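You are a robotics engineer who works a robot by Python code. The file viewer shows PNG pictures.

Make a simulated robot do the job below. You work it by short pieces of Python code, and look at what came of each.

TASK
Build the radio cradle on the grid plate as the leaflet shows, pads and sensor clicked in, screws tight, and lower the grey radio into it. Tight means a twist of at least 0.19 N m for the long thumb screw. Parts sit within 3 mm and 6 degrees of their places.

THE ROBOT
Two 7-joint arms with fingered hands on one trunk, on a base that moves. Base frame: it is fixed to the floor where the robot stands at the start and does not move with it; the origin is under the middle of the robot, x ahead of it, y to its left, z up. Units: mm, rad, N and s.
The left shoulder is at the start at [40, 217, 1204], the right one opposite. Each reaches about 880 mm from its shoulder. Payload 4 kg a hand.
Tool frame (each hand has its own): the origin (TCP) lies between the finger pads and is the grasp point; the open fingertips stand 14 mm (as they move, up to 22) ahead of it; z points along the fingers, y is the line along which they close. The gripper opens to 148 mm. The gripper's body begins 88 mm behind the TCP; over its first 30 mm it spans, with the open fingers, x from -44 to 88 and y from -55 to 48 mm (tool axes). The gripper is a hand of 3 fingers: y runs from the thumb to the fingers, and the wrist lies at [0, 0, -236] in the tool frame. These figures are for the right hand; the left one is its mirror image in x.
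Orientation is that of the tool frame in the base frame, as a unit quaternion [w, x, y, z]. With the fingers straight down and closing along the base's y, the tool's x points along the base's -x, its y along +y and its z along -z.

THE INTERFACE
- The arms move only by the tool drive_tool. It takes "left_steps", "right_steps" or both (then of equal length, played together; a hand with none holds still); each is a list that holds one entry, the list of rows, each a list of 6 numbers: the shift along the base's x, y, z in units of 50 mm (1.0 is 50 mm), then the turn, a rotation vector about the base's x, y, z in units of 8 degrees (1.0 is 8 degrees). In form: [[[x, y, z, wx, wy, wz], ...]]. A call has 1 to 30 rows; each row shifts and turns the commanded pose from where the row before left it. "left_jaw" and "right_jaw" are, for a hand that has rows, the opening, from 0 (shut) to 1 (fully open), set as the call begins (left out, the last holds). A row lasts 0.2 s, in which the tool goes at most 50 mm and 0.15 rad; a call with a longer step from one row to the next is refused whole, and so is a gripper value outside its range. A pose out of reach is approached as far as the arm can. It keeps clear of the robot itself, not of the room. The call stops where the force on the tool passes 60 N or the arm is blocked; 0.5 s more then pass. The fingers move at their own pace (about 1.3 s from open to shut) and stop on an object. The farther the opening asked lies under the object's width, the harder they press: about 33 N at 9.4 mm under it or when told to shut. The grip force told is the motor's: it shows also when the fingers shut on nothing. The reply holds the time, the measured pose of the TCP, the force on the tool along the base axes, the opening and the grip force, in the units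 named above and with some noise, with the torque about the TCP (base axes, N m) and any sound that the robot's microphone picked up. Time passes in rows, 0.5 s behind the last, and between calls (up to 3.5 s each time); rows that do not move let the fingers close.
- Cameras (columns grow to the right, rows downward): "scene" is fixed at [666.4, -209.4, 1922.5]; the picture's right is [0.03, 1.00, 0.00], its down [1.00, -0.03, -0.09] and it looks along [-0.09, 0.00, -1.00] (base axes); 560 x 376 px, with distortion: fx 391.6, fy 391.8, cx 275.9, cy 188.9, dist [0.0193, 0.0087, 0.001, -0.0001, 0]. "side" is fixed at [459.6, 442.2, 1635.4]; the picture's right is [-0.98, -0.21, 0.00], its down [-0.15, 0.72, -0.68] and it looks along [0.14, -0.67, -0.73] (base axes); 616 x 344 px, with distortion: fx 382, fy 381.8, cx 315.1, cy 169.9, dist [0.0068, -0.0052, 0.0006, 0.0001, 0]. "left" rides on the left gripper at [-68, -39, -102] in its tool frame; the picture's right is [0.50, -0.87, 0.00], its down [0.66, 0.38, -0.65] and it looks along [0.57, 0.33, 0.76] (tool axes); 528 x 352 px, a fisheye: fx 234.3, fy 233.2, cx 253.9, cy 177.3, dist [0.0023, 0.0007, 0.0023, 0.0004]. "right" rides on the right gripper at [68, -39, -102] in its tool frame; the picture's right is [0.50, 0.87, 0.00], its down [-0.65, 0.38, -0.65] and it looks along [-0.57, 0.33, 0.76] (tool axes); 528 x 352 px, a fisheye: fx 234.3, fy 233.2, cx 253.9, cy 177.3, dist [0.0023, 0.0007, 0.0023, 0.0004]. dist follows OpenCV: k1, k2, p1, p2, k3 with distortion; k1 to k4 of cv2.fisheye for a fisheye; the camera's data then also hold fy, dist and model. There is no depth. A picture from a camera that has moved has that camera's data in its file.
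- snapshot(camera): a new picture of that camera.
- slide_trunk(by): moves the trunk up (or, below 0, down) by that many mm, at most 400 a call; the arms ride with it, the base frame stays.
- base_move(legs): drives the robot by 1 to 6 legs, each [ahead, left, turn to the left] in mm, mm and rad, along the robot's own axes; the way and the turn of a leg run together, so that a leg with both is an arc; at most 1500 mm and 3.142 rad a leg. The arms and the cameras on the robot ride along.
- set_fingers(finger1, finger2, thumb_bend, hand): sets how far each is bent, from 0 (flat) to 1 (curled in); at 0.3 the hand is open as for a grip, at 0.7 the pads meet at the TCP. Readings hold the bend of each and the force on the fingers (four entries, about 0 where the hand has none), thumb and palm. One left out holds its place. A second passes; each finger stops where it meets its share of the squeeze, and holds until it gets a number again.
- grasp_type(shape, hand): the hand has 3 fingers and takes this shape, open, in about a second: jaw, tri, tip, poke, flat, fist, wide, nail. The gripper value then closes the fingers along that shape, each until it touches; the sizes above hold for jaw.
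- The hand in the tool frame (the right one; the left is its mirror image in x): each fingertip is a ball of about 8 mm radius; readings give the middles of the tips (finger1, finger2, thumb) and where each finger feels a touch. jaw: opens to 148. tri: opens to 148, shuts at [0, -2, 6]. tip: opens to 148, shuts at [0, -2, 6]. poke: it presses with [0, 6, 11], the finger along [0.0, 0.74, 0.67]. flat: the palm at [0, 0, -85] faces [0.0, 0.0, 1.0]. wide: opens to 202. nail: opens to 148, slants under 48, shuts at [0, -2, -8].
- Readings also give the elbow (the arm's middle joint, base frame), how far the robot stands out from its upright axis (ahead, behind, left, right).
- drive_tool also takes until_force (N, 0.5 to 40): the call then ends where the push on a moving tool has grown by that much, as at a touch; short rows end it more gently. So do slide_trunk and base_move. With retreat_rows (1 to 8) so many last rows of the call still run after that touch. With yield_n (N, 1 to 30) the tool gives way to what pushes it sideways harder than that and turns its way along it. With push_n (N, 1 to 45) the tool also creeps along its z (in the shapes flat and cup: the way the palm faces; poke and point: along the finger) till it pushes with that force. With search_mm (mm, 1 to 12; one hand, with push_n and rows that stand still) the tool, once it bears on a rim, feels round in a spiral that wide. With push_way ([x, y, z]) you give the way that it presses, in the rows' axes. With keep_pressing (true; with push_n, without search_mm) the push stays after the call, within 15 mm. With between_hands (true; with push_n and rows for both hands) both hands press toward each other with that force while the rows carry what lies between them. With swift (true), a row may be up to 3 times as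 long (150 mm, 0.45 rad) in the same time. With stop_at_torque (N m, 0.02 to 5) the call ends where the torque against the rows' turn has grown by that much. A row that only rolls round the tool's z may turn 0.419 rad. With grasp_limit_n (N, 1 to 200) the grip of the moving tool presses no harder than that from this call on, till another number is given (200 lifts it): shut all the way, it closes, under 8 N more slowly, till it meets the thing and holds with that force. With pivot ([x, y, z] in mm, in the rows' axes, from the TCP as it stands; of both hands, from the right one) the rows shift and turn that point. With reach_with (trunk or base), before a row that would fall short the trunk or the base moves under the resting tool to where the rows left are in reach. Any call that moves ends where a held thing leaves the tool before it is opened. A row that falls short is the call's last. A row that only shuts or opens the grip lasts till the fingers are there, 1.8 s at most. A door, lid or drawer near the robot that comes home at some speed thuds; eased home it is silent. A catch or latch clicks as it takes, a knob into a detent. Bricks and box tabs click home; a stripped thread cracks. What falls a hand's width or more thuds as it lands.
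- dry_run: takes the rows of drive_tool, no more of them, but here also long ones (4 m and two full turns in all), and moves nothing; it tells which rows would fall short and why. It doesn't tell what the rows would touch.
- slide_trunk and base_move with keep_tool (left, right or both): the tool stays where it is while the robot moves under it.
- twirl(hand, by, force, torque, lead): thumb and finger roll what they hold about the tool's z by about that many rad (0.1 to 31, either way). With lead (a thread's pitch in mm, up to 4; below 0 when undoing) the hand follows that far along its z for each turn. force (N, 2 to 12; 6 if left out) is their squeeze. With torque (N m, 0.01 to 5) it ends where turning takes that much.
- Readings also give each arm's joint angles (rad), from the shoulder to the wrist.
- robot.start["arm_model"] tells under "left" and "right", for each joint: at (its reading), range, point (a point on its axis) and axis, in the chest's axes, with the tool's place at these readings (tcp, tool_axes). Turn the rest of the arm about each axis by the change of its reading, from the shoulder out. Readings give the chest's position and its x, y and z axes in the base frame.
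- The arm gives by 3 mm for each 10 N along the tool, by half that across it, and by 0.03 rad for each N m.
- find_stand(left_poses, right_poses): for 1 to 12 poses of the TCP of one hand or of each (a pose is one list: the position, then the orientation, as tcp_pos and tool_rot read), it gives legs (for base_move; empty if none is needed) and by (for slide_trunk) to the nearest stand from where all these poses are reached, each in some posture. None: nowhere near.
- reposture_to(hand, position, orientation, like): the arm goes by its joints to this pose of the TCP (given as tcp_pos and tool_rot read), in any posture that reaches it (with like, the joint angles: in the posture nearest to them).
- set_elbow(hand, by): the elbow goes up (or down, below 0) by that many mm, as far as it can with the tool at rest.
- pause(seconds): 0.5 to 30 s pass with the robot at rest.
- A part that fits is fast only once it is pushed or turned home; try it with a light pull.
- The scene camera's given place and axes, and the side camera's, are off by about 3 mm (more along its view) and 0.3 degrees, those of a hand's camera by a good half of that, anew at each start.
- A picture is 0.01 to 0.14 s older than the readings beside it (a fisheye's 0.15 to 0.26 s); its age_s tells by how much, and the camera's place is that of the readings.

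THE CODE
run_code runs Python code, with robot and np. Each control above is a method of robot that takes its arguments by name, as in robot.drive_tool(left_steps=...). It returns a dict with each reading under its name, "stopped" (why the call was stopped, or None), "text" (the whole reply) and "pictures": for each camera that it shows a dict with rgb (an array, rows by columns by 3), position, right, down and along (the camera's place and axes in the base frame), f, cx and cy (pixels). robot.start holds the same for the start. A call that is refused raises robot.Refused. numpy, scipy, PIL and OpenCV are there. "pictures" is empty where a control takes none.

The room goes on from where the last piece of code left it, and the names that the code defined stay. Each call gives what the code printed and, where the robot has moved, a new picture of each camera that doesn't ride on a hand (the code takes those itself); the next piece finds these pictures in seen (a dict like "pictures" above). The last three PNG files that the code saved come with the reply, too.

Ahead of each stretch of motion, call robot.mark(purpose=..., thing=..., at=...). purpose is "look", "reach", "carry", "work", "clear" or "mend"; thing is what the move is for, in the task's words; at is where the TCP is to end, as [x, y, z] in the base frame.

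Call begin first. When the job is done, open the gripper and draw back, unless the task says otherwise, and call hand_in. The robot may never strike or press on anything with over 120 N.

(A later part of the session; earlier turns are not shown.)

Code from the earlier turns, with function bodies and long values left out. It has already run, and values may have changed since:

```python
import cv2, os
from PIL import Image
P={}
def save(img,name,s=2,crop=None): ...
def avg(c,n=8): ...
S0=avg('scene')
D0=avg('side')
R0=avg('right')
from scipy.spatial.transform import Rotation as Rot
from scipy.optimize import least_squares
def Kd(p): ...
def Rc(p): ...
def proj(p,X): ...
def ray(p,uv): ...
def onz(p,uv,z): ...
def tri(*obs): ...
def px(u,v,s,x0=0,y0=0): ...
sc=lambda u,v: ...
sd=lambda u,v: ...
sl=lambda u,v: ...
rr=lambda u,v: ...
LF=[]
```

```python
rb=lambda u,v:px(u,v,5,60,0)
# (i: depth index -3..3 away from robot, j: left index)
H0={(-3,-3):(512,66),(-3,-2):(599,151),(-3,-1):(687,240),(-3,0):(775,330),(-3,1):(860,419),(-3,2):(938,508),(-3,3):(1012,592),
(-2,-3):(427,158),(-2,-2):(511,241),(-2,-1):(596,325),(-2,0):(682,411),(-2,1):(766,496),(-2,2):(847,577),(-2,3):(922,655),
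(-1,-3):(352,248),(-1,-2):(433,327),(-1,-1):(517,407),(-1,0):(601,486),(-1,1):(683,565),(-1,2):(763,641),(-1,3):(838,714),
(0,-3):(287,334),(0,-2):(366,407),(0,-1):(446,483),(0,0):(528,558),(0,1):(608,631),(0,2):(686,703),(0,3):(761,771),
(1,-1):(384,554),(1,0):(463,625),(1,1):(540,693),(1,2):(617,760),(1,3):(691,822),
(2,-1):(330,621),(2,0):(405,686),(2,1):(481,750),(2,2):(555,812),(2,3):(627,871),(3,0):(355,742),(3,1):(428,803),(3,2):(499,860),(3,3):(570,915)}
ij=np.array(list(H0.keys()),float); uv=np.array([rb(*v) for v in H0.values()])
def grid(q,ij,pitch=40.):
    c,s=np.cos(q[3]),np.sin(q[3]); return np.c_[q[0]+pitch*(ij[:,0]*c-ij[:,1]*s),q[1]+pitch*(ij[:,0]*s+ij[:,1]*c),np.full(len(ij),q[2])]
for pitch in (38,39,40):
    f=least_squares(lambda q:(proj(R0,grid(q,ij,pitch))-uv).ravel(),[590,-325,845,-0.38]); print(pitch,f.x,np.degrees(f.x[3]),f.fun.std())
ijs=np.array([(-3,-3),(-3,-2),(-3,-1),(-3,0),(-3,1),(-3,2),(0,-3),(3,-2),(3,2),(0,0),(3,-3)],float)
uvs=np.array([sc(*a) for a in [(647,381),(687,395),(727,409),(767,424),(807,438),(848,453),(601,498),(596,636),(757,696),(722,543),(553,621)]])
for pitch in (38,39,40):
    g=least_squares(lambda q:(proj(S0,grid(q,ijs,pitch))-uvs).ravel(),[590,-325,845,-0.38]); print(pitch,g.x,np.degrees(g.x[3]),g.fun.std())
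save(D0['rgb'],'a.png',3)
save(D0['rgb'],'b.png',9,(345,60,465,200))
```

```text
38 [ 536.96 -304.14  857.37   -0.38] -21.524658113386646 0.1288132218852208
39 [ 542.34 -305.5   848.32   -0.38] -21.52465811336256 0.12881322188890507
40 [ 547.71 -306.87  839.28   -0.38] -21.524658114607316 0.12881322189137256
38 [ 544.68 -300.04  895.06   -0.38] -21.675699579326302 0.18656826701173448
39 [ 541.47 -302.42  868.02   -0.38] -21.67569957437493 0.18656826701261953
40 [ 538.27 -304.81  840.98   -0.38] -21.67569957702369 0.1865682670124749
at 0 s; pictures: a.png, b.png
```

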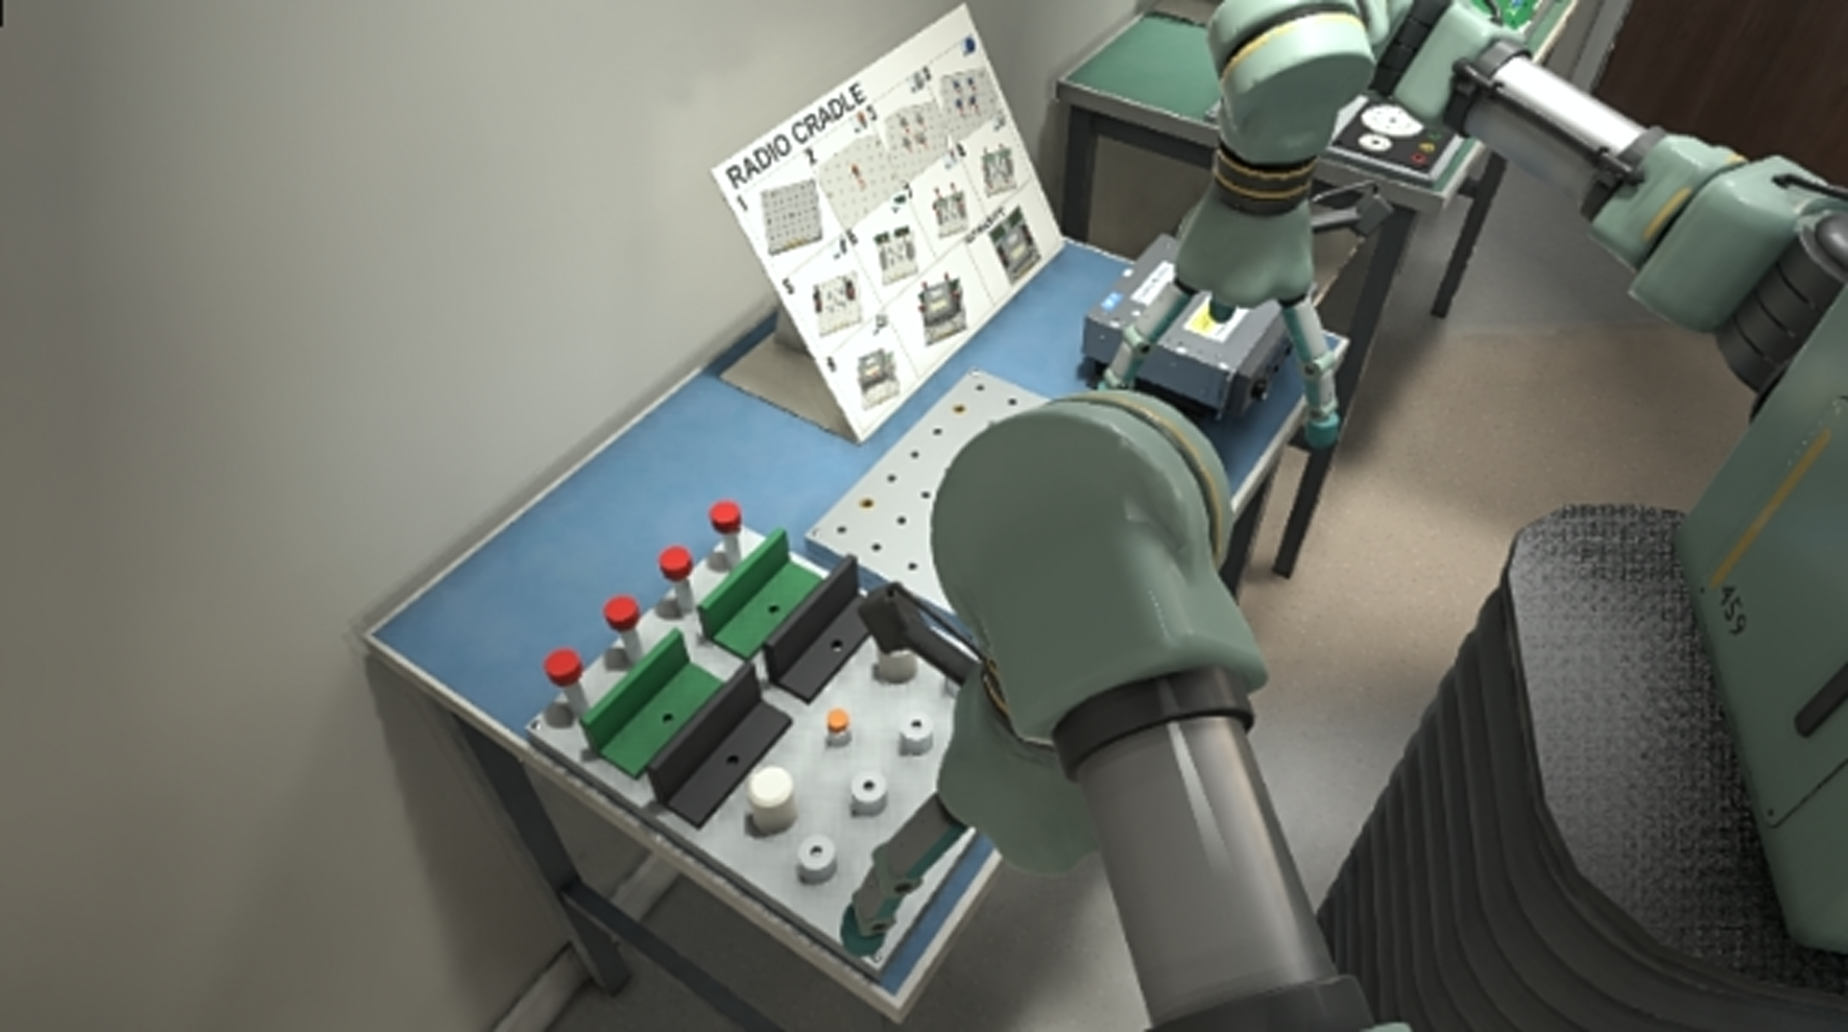

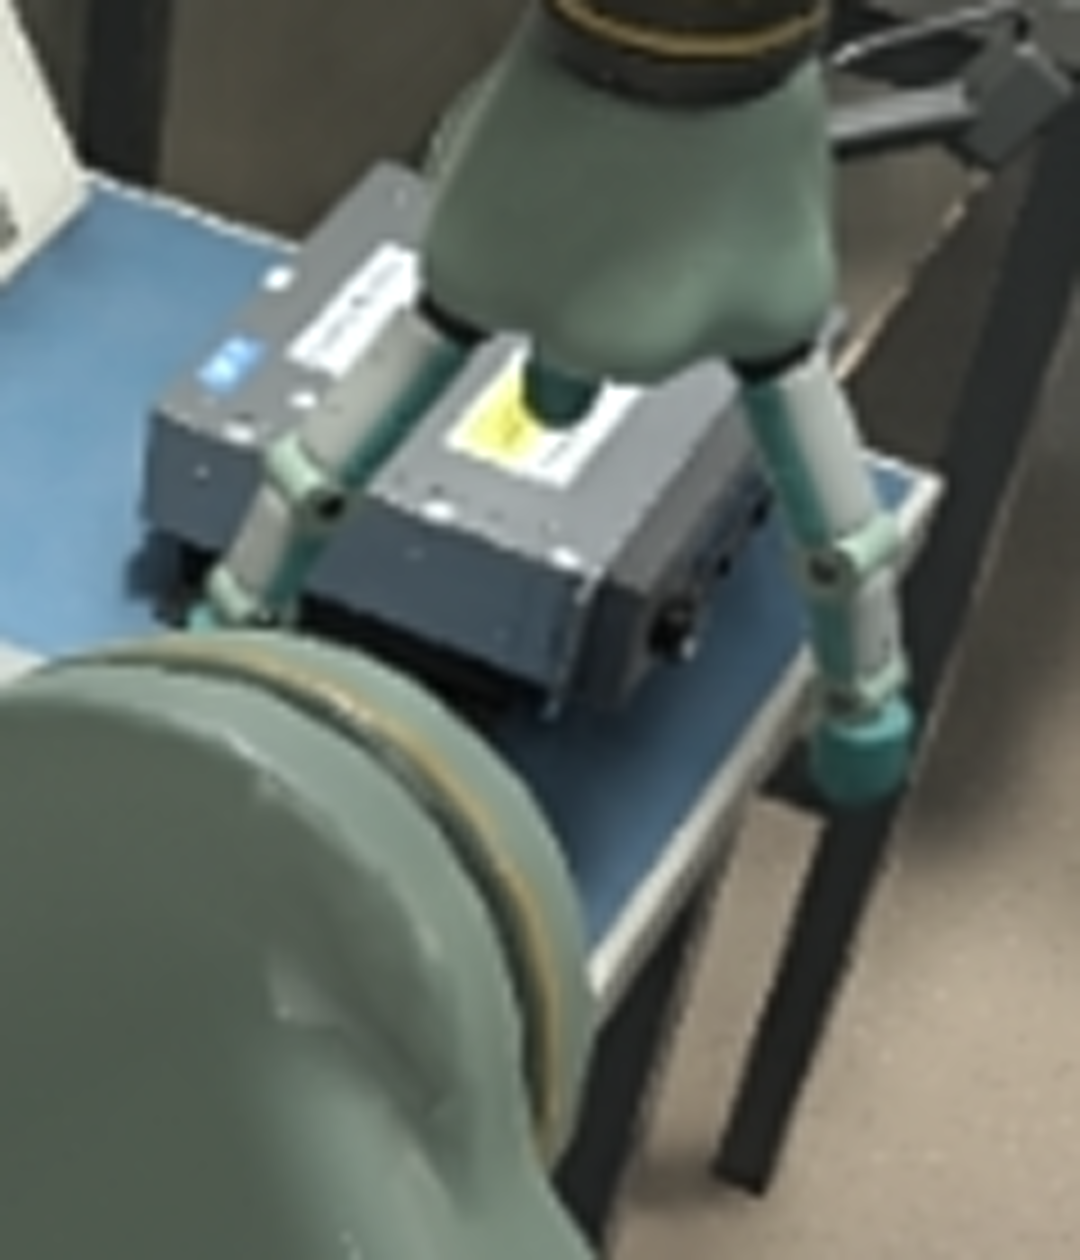

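```python
O=np.array([546.,-306.,0]); ANG=np.radians(-21.6)
def RT(): return Rot.from_euler('z',ANG).as_matrix()
def T2B(X): return np.array(X,float)@RT().T+O
def B2T(X): return (np.array(X,float)-O)@RT()
off=np.array([538.27-546,-304.81+306,0])
st=lambda u,v:px(u,v,8,265,140)
def s2t(uv,z): return B2T(onz(S0,uv,z)[0]-off)
for n,z,L in [('pad',848,[(481,211),(653,274),(826,336),(1000,398)]),('spacer',864,[(439,340),(614,404),(790,469),(967,533)]),('post',878,[(429,495),(885,663)]),('sensor',864,[(650,582)]),
  ('bhole',850,[(408,663),(779,797),(342,853),(711,989)]),('screw',900,[(200,1034),(385,1106),(571,1176),(759,1244)]),('tray',842,[(403,100),(1120,352),(64,1050),(787,1320)]),('table',828,[(1140,315)]),
  ('black flange',850,[(270,575),(577,683),(631,705),(945,818)]),('green flange',850,[(211,764),(502,871),(578,898),(872,1005)]),('wall',885,[(232,682),(556,798),(166,898),(466,1008)])]:
    print(n,[s2t(st(*a),z).round(1).tolist() for a in L])
sr=lambda u,v:px(u,v,10,80,65)
print('radio',[s2t(sr(*a),905).round(1).tolist() for a in [(128,815),(765,1042),(990,470),(345,240),(1015,400),(385,180)]])
print('table corner',s2t(sr(398,112),828))
print('robot',B2T([0,0,0]),'leaflet',B2T(LF))
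# arm model
AM=robot.start['arm_model']
def fk(h,q):
    m=AM[h]; R=np.eye(3); t=np.zeros(3); pts=[]
    for i in range(7):
        a=np.array(m['axis'][i]); a=a/np.linalg.norm(a); p=np.array(m['point'][i])
        pts.append(R@p+t)
        Ri=Rot.from_rotvec(a*(q[i]-m['at'][i])).as_matrix(); t=R@(p-Ri@p)+t; R=R@Ri
    return R@np.array(m['tcp'])+t, R@np.array(m['tool_axes']).T, np.array(pts)
def ik(h,pos,R,q0):
    rg=np.array(AM[h]['range']); q0=np.clip(q0,rg[:,0]+.031,rg[:,1]-.031)
    def f(q):
        p,Rq,_=fk(h,q); return np.r_[p-pos,200*Rot.from_matrix(Rq@R.T).as_rotvec(),1.0*(q-q0)]
    s=least_squares(f,q0,bounds=(rg[:,0]+.03,rg[:,1]-.03)); return s.x,np.linalg.norm(s.fun[:6])
DOWN=np.diag([-1.,1,-1])
def Rz(d): return Rot.from_euler('z',d,degrees=True).as_matrix()
for (U0,V0) in [(-460,-20),(-440,0)]:
  print(U0,V0)
  for h,p in [('left',(150,390,895)),('left',(150,200,895)),('left',(-110,200,845)),('left',(-110,390,845)),('left',(120,-80,900)),('left',(0,-120,900)),('left',(-120,-80,880)),('left',(-20,-210,900)),('right',(-20,-400,900)),('right',(0,-97,900))]:
    pc=np.array([p[0]-U0-4,p[1]-V0,p[2]-1203]); out=[]
    for yaw in (-90,0,90):
        q,e=ik(h,pc,Rz(yaw)@DOWN,np.array(AM[h]['at'])); out.append((round(e,1),q.round(1).tolist()))
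    print(h,p,out[1],out[0][0],out[2][0])
```

```text
pad [[-118.4, 206.0, 848.0], [-118.0, 269.1, 848.0], [-118.0, 332.1, 848.0], [-118.2, 395.0, 848.0]]
spacer [[-68.7, 206.2, 864.0], [-68.5, 269.2, 864.0], [-68.0, 332.3, 864.0], [-68.0, 395.2, 864.0]]
post [[-16.5, 219.4, 878.0], [-15.8, 380.0, 878.0]]
sensor [[-15.7, 300.3, 864.0]]
bhole [[37.3, 234.0, 850.0], [36.8, 367.2, 850.0], [105.4, 234.4, 850.0], [105.4, 366.3, 850.0]]
screw [[174.2, 206.2, 900.0], [175.2, 269.5, 900.0], [175.5, 332.6, 900.0], [174.8, 395.7, 900.0]]
tray [[-147.2, 167.8, 842.0], [-148.7, 430.3, 842.0], [200.2, 168.6, 842.0], [200.3, 427.3, 842.0]]
table [[-166.5, 436.6, 828.0]]
black flange [[25.3, 179.7, 850.0], [24.0, 290.3, 850.0], [24.7, 310.0, 850.0], [24.2, 422.2, 850.0]]
green flange [[92.5, 182.5, 850.0], [92.5, 287.2, 850.0], [92.2, 314.3, 850.0], [91.8, 418.9, 850.0]]
wall [[64.6, 178.4, 885.0], [63.8, 291.1, 885.0], [138.2, 181.9, 885.0], [138.0, 285.8, 885.0]]
radio [[51.8, -388.7, 905.0], [50.7, -210.2, 905.0], [-112.2, -210.8, 905.0], [-111.6, -394.2, 905.0], [-132.3, -211.5, 905.0], [-130.5, -390.4, 905.0]]
table corner [-166.65 -434.26  828.  ]
robot [-620.3    83.52    0.  ] leaflet [[ 327.85    8.84 1092.35]
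 [ 179.39    6.65  833.55]
 [ 177.68 -405.16  843.43]]
-460 -20
left (150, 390, 895) (np.float64(0.0), [1.4, 0.7, -1.6, 0.9, -2.1, 1.7, -1.9]) 35.5 0.0
left (150, 200, 895) (np.float64(0.0), [1.4, 0.5, -1.6, 1.1, -2.2, 1.8, -1.5]) 0.0 0.0
left (-110, 200, 845) (np.float64(0.0), [1.2, 0.9, -1.6, 2.3, -2.5, 1.8, -0.7]) 0.0 0.0
left (-110, 390, 845) (np.float64(0.0), [1.4, 1.4, -1.8, 2.1, -2.2, 1.5, -1.2]) 0.0 0.0
left (120, -80, 900) (np.float64(0.0), [1.4, -0.1, -1.6, 0.8, -2.2, 1.8, -1.2]) 0.0 0.0
left (0, -120, 900) (np.float64(0.0), [1.4, -0.0, -1.5, 1.4, -2.4, 1.9, -0.7]) 0.0 0.0
left (-120, -80, 880) (np.float64(0.0), [1.3, 0.1, -1.5, 1.9, -2.6, 2.1, -0.4]) 0.0 0.0
left (-20, -210, 900) (np.float64(0.0), [1.4, -0.3, -1.6, 1.1, -2.4, 1.9, -0.7]) 0.0 0.0
right (-20, -400, 900) (np.float64(0.0), [1.3, 1.1, -1.4, 1.9, -2.3, 1.8, 1.7]) 0.0 0.0
right (0, -97, 900) (np.float64(0.0), [1.3, 0.4, -1.4, 1.8, -2.5, 2.0, 2.2]) 67.6 0.0
-440 0
left (150, 390, 895) (np.float64(0.0), [1.4, 0.8, -1.6, 1.1, -2.1, 1.7, -1.8]) 23.9 0.0
left (150, 200, 895) (np.float64(0.0), [1.4, 0.5, -1.6, 1.3, -2.2, 1.8, -1.4]) 0.0 0.0
left (-110, 200, 845) (np.float64(0.0), [1.2, 0.9, -1.6, 2.3, -2.6, 1.8, -0.7]) 0.0 0.0
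left (-110, 390, 845) (np.float64(0.0), [1.4, 1.4, -1.8, 2.2, -2.3, 1.5, -1.1]) 0.0 0.0
left (120, -80, 900) (np.float64(0.0), [1.4, -0.1, -1.6, 0.9, -2.3, 1.8, -1.1]) 0.0 0.0
left (0, -120, 900) (np.float64(0.0), [1.4, -0.1, -1.5, 1.4, -2.4, 1.9, -0.7]) 0.0 0.0
left (-120, -80, 880) (np.float64(0.0), [1.2, 0.0, -1.5, 1.9, -2.6, 2.1, -0.4]) 0.0 0.0
left (-20, -210, 900) (np.float64(0.0), [1.4, -0.3, -1.6, 1.1, -2.4, 1.9, -0.7]) 0.0 0.0
right (-20, -400, 900) (np.float64(0.0), [1.3, 1.2, -1.4, 1.9, -2.3, 1.8, 1.7]) 0.0 0.0
right (0, -97, 900) (np.float64(0.0), [1.3, 0.5, -1.4, 1.9, -2.5, 2.1, 2.3]) 69.6 0.0
at 0 s; pictures: none, as the robot has not moved
```

```python
def show(r,hands=('left','right')):
    print('t',r['clock'],'stopped:',r['stopped'])
    for h in hands:
        q=r[h+'_tool_rot']; R=Rot.from_quat([q[1],q[2],q[3],q[0]]).as_matrix()
        e=Rot.from_matrix(RT().T@R@DOWN.T).as_euler('zyx',degrees=True)
        print(h,'T',B2T(r[h+'_tcp_pos']).round(1),'ypr',e.round(1),'F',(np.array(r[h+'_force'])@RT()).round(1),'M',(np.array(r[h+'_torque'])@RT()).round(2),'w',r[h+'_width'],'g',r[h+'_gripper_force'],'q',np.round(r[h+'_joint angles'],2))
tgt=T2B([-450,-20,0])[:2]; th=ANG
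V=np.array([[np.sin(th)/th,-(1-np.cos(th))/th],[(1-np.cos(th))/th,np.sin(th)/th]])
leg=np.linalg.solve(V,tgt); print(tgt,leg)
robot.mark(purpose='reach',thing='stand square to the grid plate and the parts tray',at=T2B([16,182,1134]).tolist())
r=robot.base_move(legs=[[float(leg[0]),float(leg[1]),float(th)]])
print(r['text']); show(r)
```

```text
[ 120.24 -158.94] [ 148.77 -134.39]
clock: 2.5
left_tcp_pos: [626.4, -146.3, 1134.5]
left_tool_rot: [-0.001, 0.189, 0.982, 0.0]
left_force: [0.9, -0.1, -0.2]
left_torque: [0.0, 0.0, 0.02]
left_width: 147.9
left_gripper_force: 0.1
left_shape: jaw
left_bend: [0.3, 0.3, 0.3]
left_finger forces: [0.0, 0.0, 0.0, 0.0, 0.0, 0.1]
left_fingertips: [[-70.6, 41.2, 5.7], [71.0, 41.2, 6.0], [0.7, -81.9, 5.5]]
left_joint angles: [1.902, 0.712, -1.496, 1.794, -2.065, 2.246, -1.25]
left_elbow: [575.4, 124.1, 1302.8]
right_tcp_pos: [411.0, -504.8, 1098.7]
right_tool_rot: [-0.001, 0.19, 0.982, 0.001]
right_force: [-0.1, -0.1, -0.1]
right_torque: [0.02, 0.0, 0.02]
right_width: 147.9
right_gripper_force: 0.1
right_shape: jaw
right_bend: [0.3, 0.3, 0.3]
right_finger forces: [0.1, 0.1, 0.0, 0.0, 0.0, 0.0]
right_fingertips: [[70.4, 42.1, 5.4], [-70.6, 41.4, 6.2], [0.3, -81.7, 6.3]]
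right_joint angles: [1.712, 0.817, -1.279, 2.103, -2.159, 2.356, 2.035]
right_elbow: [231.9, -702.9, 1250.4]
trunk travel left (down, up): [-375.0, 131.0]
robot x, y, heading: [120.9, -157.8, -0.384]
stands out: [560.0, 276.0, 500.0, 534.0]
chest position: [123.1, -160.2, 1204.5]
chest axes: [[0.9277, -0.3732, -0.004], [0.3732, 0.9277, -0.0003], [0.0038, -0.0012, 1.0]]
t 2.5 stopped: None
left T [  16.   178.1 1134.5] ypr [-0.2  0.1 -0. ] F [ 0.9  0.2 -0.2] M [0.   0.   0.02] w 147.9 g 0.1 q [ 1.9   0.71 -1.5   1.79 -2.06  2.25 -1.25]
right T [ -52.3 -234.5 1098.7] ypr [-0.3  0.1  0.1] F [-0.1 -0.1 -0.1] M [0.02 0.01 0.02] w 147.9 g 0.1 q [ 1.71  0.82 -1.28  2.1  -2.16  2.36  2.04]
at 3 s; pictures: scene, side
```

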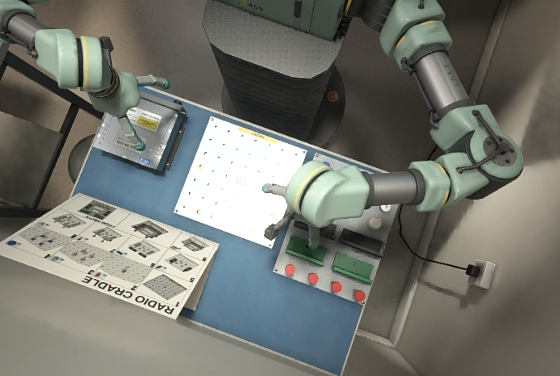

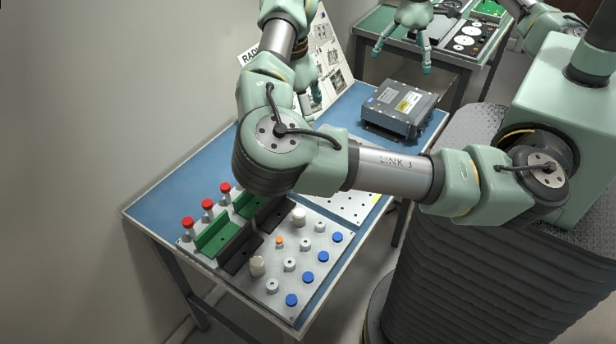

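```python
LOG={}
def snap(c,n=4,name=None):
    acc=None; ps=[]; rs=[]
    for i in range(n):
        r=robot.snapshot(camera=c); p=r['pictures'][c]; ps.append(p); rs.append(r)
        acc=p['rgb'].astype(float) if acc is None else acc+p['rgb']
    p=dict(p); p['rgb']=(acc/n).round().astype(np.uint8)
    p['sd']=np.std([a['position'] for a in ps],axis=0)
    for k in ('position','right','down','along'): p[k]=np.mean([a[k] for a in ps],axis=0)
    p['r']=rs[-1]
    if name: LOG[name]=p
    return p
L1=snap('left',6,'L1'); R1=snap('right',6,'R1'); D1=snap('side',6,'D1'); S1=snap('scene',6,'S1')
print(L1['sd'],L1['r'].keys())
save(L1['rgb'],'a.png',3); save(R1['rgb'],'b.png',3); save(D1['rgb'],'c.png',9,(345,60,465,160))
```

```text
[0. 0. 0.] dict_keys(['stopped', 'text', 'taken', 'pictures'])
at 3 s; pictures: a.png, b.png, c.png
```

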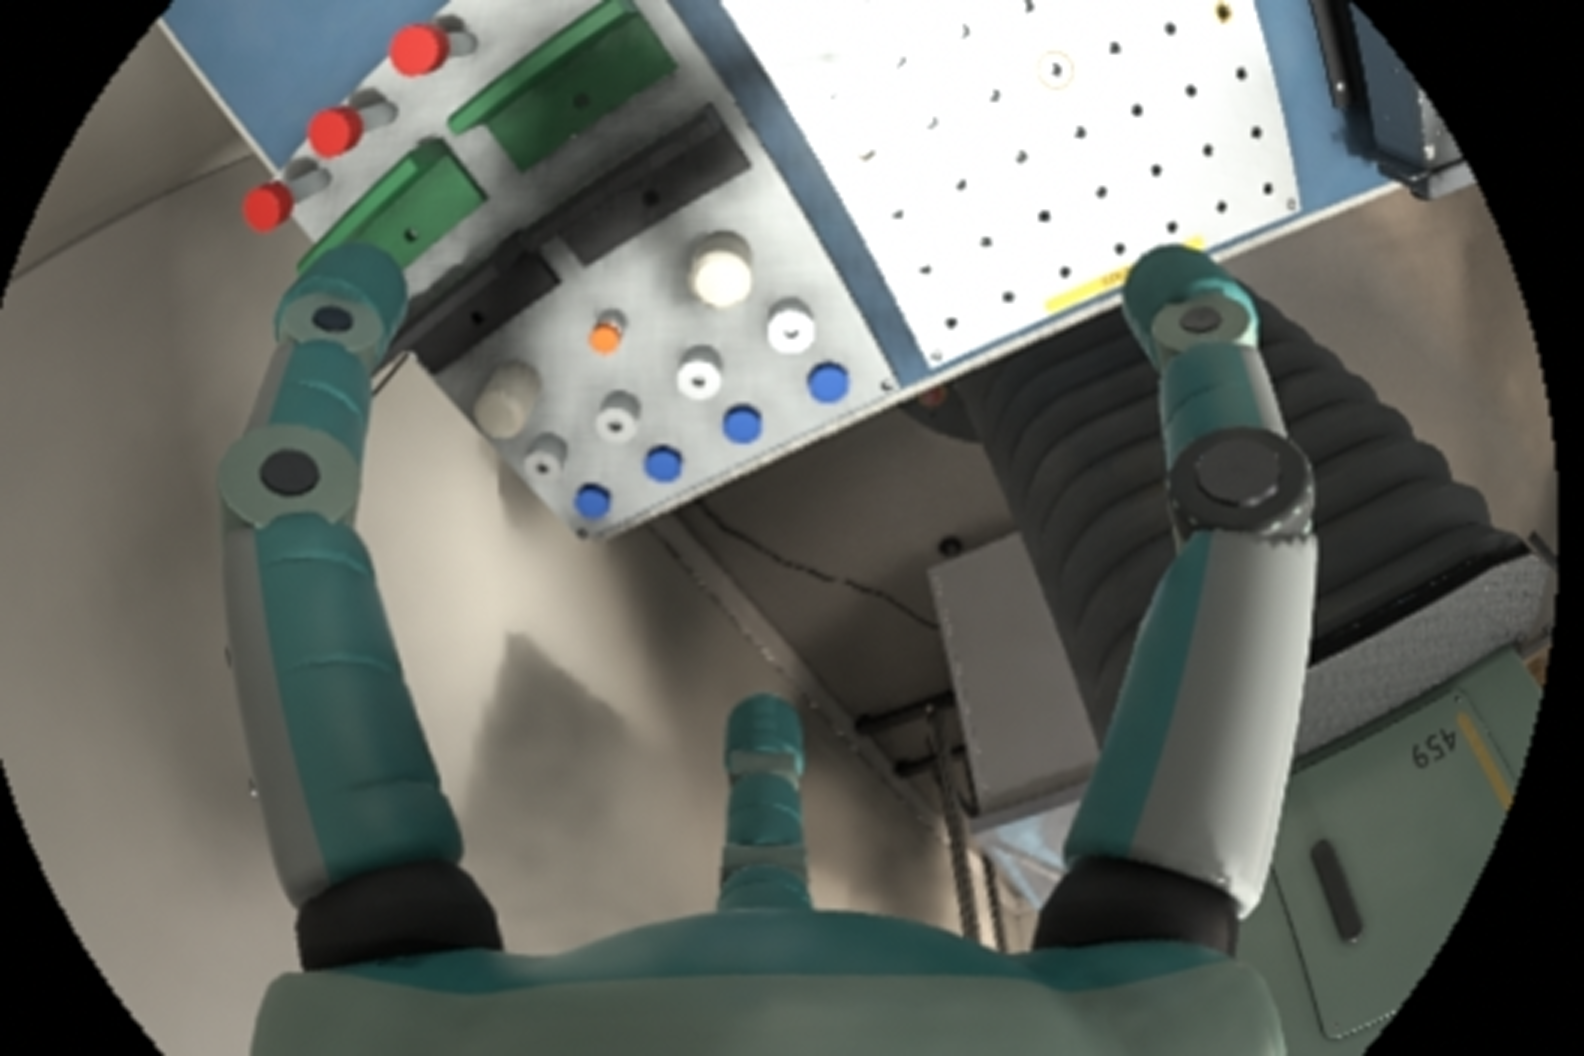

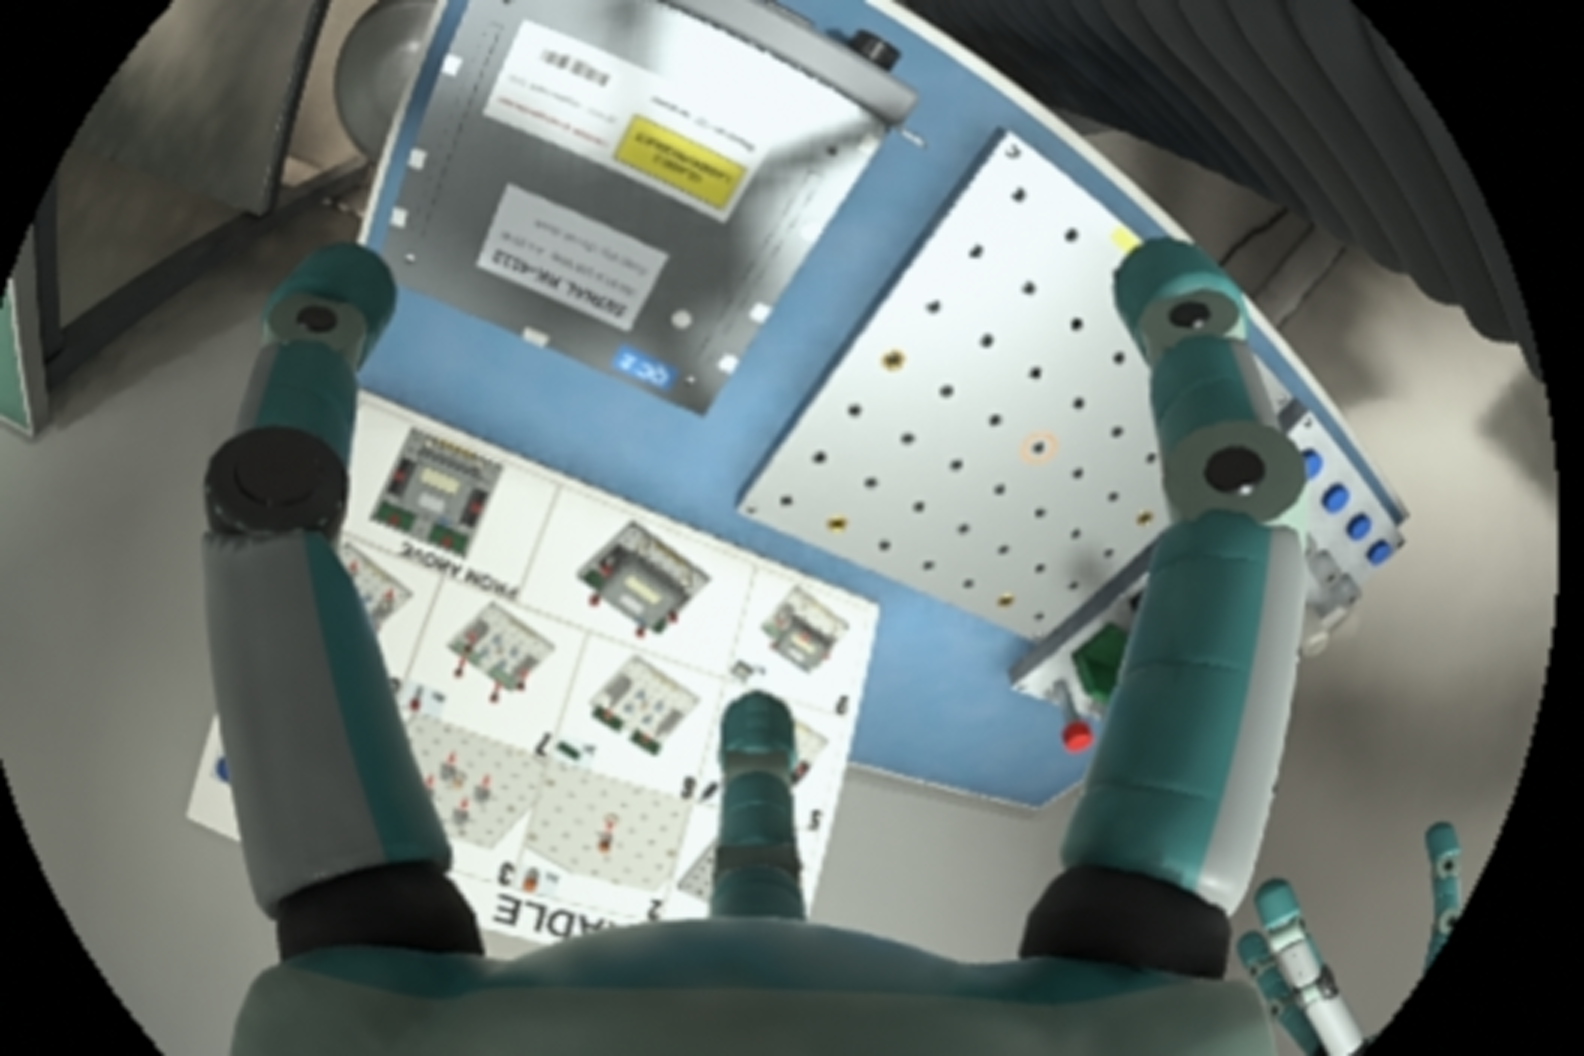

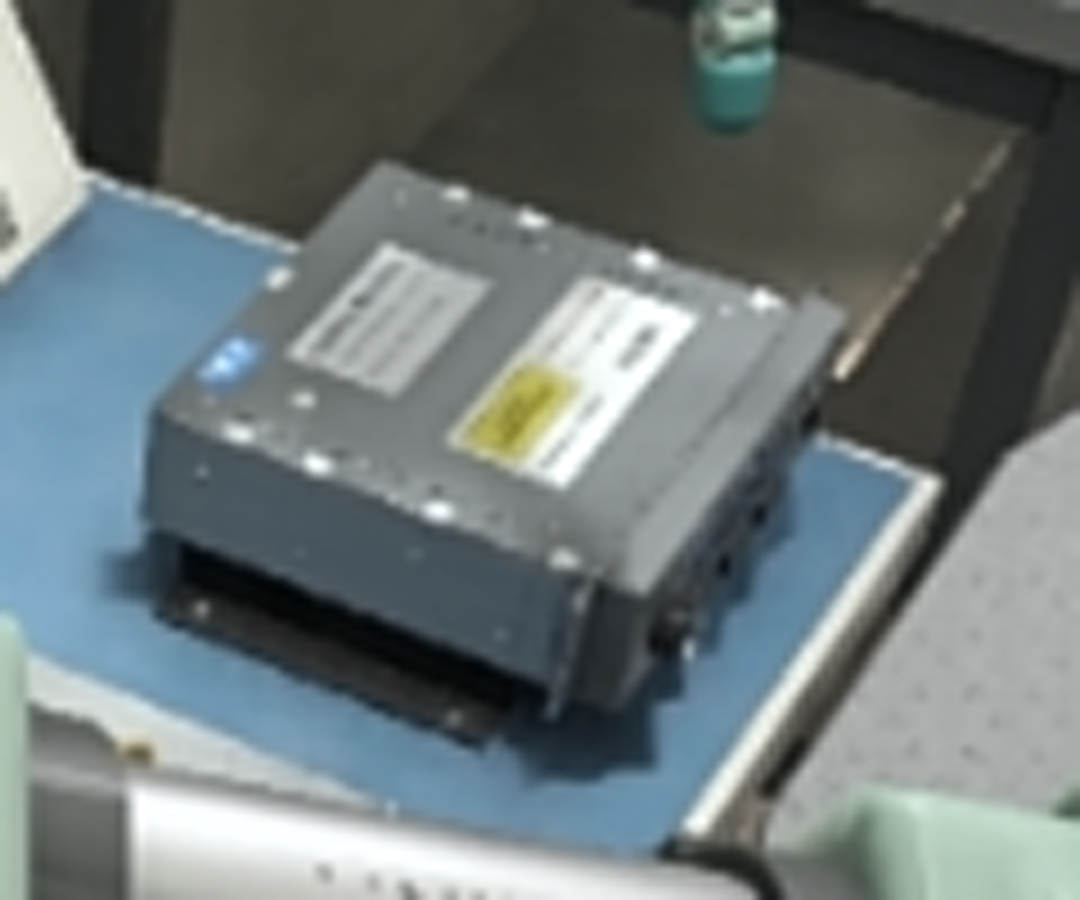

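```python
from scipy.spatial.transform import Slerp
ST={'r':r}
def pose(h,r=None):
    r=r or ST['r']; q=r[h+'_tool_rot']
    return B2T(r[h+'_tcp_pos']), RT().T@Rot.from_quat([q[1],q[2],q[3],q[0]]).as_matrix()
def YAW(d): return Rz(d)@DOWN
def rows_from(ps,Rs):
    out=[]
    for k in range(1,len(ps)):
        d=RT()@(ps[k]-ps[k-1])/50.; w=RT()@Rot.from_matrix(Rs[k]@Rs[k-1].T).as_rotvec()/np.radians(8)
        out.append([float(x) for x in np.r_[d,w]])
    return out
def path(p0,R0_,wps,v=42.,w=0.135,rnd=25.,n=None,nmin=2):
    # wps: list of (pos,R or None); rounded corners, eased at both ends
    P_=[np.array(p0,float)]; Q=[R0_]
    for p,R in wps: P_.append(np.array(p,float)); Q.append(Q[-1] if R is None else R)
    X=[];RV=[];S=[]
    s=0; dense=[(0,P_[0],Q[0])]
    for a in range(len(P_)-1):
        rv=Rot.from_matrix(Q[a+1]@Q[a].T).as_rotvec()
        L=max(np.linalg.norm(P_[a+1]-P_[a]),np.linalg.norm(rv)/w*v,1e-3); m=max(2,int(L))
        for k in range(1,m+1): dense.append((s+L*k/m,P_[a]+(P_[a+1]-P_[a])*k/m,Rot.from_rotvec(rv*k/m).as_matrix()@Q[a]))
        s+=L
    ss=np.array([d[0] for d in dense]); pp=np.array([d[1] for d in dense])
    if n is None: n=max(nmin,int(np.ceil(s/v))+(2 if s>v*1.2 else 1))
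    vel=np.minimum(1,np.minimum((np.arange(n)+.7)/2.0,(n-np.arange(n)-.3)/2.0)); tt=np.r_[0,np.cumsum(vel)]/vel.sum()*s
    sl_=Slerp(ss,Rot.from_matrix([d[2] for d in dense])); ps=[];Rs=[]
    for t in tt:
        t=min(t,ss[-1]); hw=min(rnd,t,s-t); u=np.linspace(t-hw,t+hw,15)
        ps.append(np.array([np.interp(u,ss,pp[:,i]).mean() for i in range(3)])); Rs.append(sl_(t).as_matrix())
    return ps,Rs
def drive(**k):
    r=robot.drive_tool(**k); ST['r']=r; return r
def extra(r):
    keys=set(robot.start.keys())
    for k,v in r.items():
        if k not in keys: print('  ',k,':',v)
def go(h,wps,jaw=None,v=42.,w=0.135,rnd=25.,n=None,hold=0,start=None,dry=False,quiet=False,**kw):
    p0,R0_=start or pose(h)
    ps,Rs=path(p0,R0_,wps,v,w,rnd,n); rows=rows_from(ps,Rs)+[[0.]*6]*hold
    if dry: 
        d=robot.dry_run(**{h+'_steps':[rows]}); print(len(rows),'rows;',d['text']); return d
    k={h+'_steps':[rows]}; k.update(kw)
    if jaw is not None: k[h+'_jaw']=float(jaw)
    r=drive(**k)
    if not quiet: show(r,(h,)); extra(r)
    return r
nL=np.array([-0.864,0,0.504]); Pc=np.array([253,-262,958])+205*nL
Rlook=Rot.from_euler('y',-33,degrees=True).as_matrix()@YAW(-30)
Plook=Pc-Rlook@np.array([68,-39,-102.])
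print(Plook,Rlook[:,2])
for f in ([71,41,6],[-71,41,6],[0,-82,6]): print((Plook+Rlook@f-np.array([253,-262,964]))@nL)
go('right',[(Plook,Rlook)],dry=True)
robot.mark(purpose='look',thing='leaflet',at=T2B(Plook).tolist())
r=go('right',[(Plook,Rlook)],hold=1)
R2=snap('right',12,'R2'); save(np.rot90(R2['rgb'],2),'a.png',3)
```

```text
[ 197.18 -262.23 1018.47] [ 0.54  0.   -0.84]
88.7739827774799
33.421026701226666
88.77947250837548
9 rows; every row is in reach
right fingertips at the last pose, as now bent (base frame): [[629.0, -545.0, 993.0], [699.0, -649.0, 1060.0], [577.0, -677.0, 993.0]]
t 5.8 stopped: None
right T [ 198.5 -264.7 1019.3] ypr [-30.1 -32.7  -0.2] F [1.2 0.3 0.3] M [-0.01  0.02  0.04] w 147.9 g 0.1 q [ 1.36  0.72 -1.18  1.69 -2.7   1.77  2.42]
   right joints allow a turn about the tool's z of : [0.698, -6.109]
at 6 s; pictures: scene, side, a.png
```

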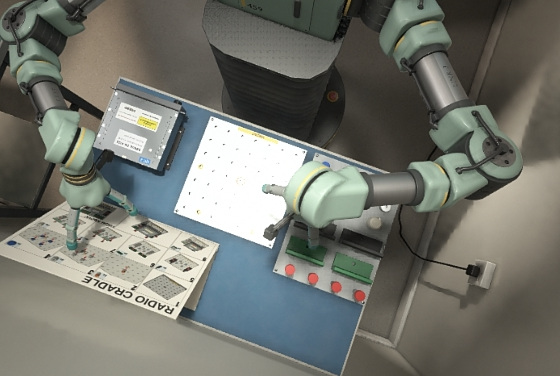

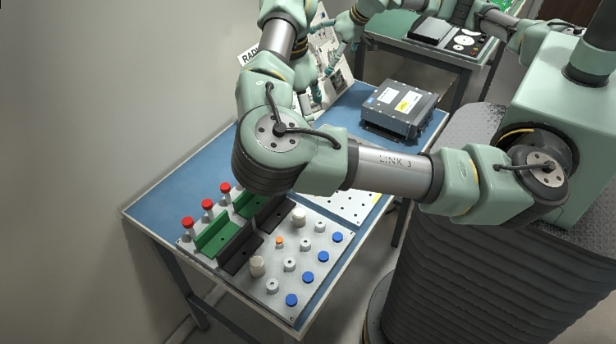

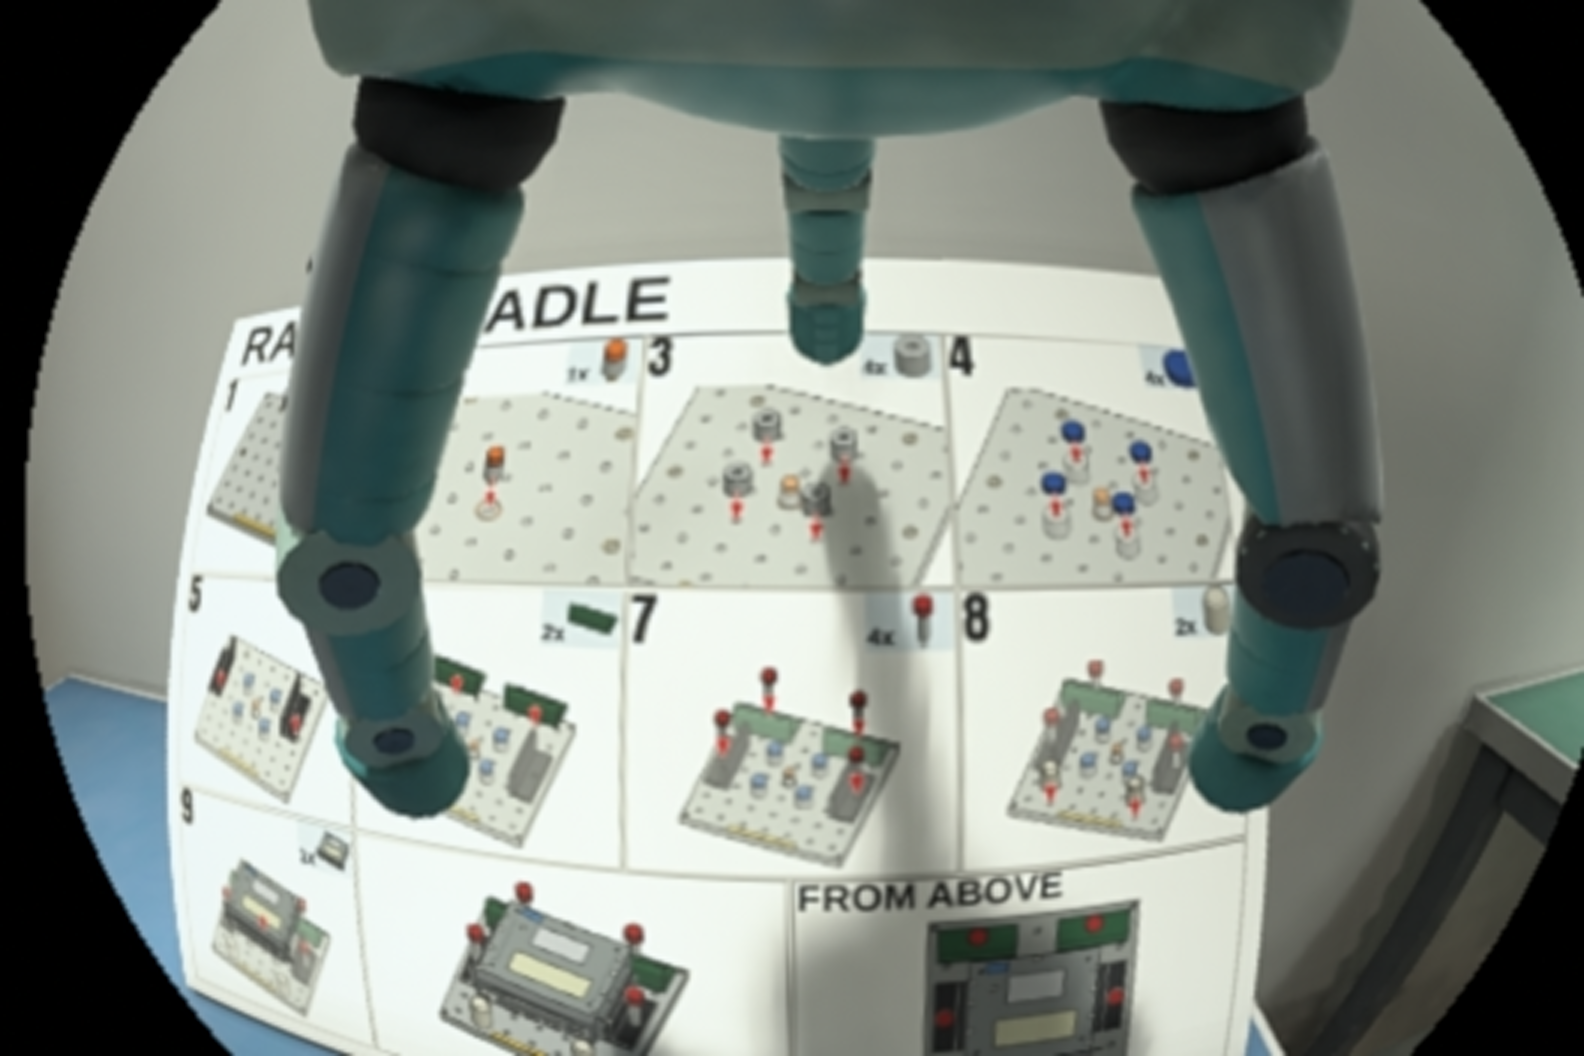

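```python
r2=lambda u,v:np.array([527,351])-px(u,v,3)
r1=lambda u,v:px(u,v,3)
# leaflet plane from R1/R2/R0
for a,b in [((794,880),(522,608)),((624,868),(588,631)),((355,832),(751,675))]:
    X,e=tri((R2,r2(*a)),(R1,r1(*b))); print(B2T(X),e,(B2T(X)-np.array([253,-262,964]))@nL)
def rect(p,org,ex,ey,w,h,s):
    a,b=np.meshgrid(np.arange(int(w*s))/s,np.arange(int(h*s))/s)
    X=np.array(org,float)+a.reshape(-1,1)*np.array(ex)+b.reshape(-1,1)*np.array(ey)
    uv=proj(p,T2B(X)).reshape(a.shape+(2,)).astype(np.float32)
    return cv2.remap(p['rgb'],uv[...,0],uv[...,1],cv2.INTER_CUBIC)
eD=np.array([-0.504,0,-0.864]); eR=np.array([0,-1.,0]); L0=np.array([328,12,1092.])
def sharp(im,s=6,a=1.0):
    f=im.astype(float); return np.clip(f+a*(f-cv2.GaussianBlur(f,(0,0),s)),0,255).astype(np.uint8)
Image.fromarray(sharp(rect(R2,L0+eR*195+eD*40,eR,eD,215,100,8))).save('a.png')
Image.fromarray(sharp(rect(R2,L0+eR*195+eD*130,eR,eD,215,170,8))).save('b.png')
Image.fromarray(sharp(rect(R1,L0+eR*0+eD*130,eR,eD,420,175,4),4)).save('c.png')
```

```text
[ 210.21 -254.58  925.35] [np.float64(4.55), np.float64(1.95)] 17.493630185053597
[ 237.29 -202.46  900.1 ] [np.float64(0.03), np.float64(0.01)] -18.63256353454463
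[268.6  -61.76 862.39] [np.float64(1.35), np.float64(0.76)] -64.68838396848744
at 6 s; pictures: a.png, b.png, c.png
```

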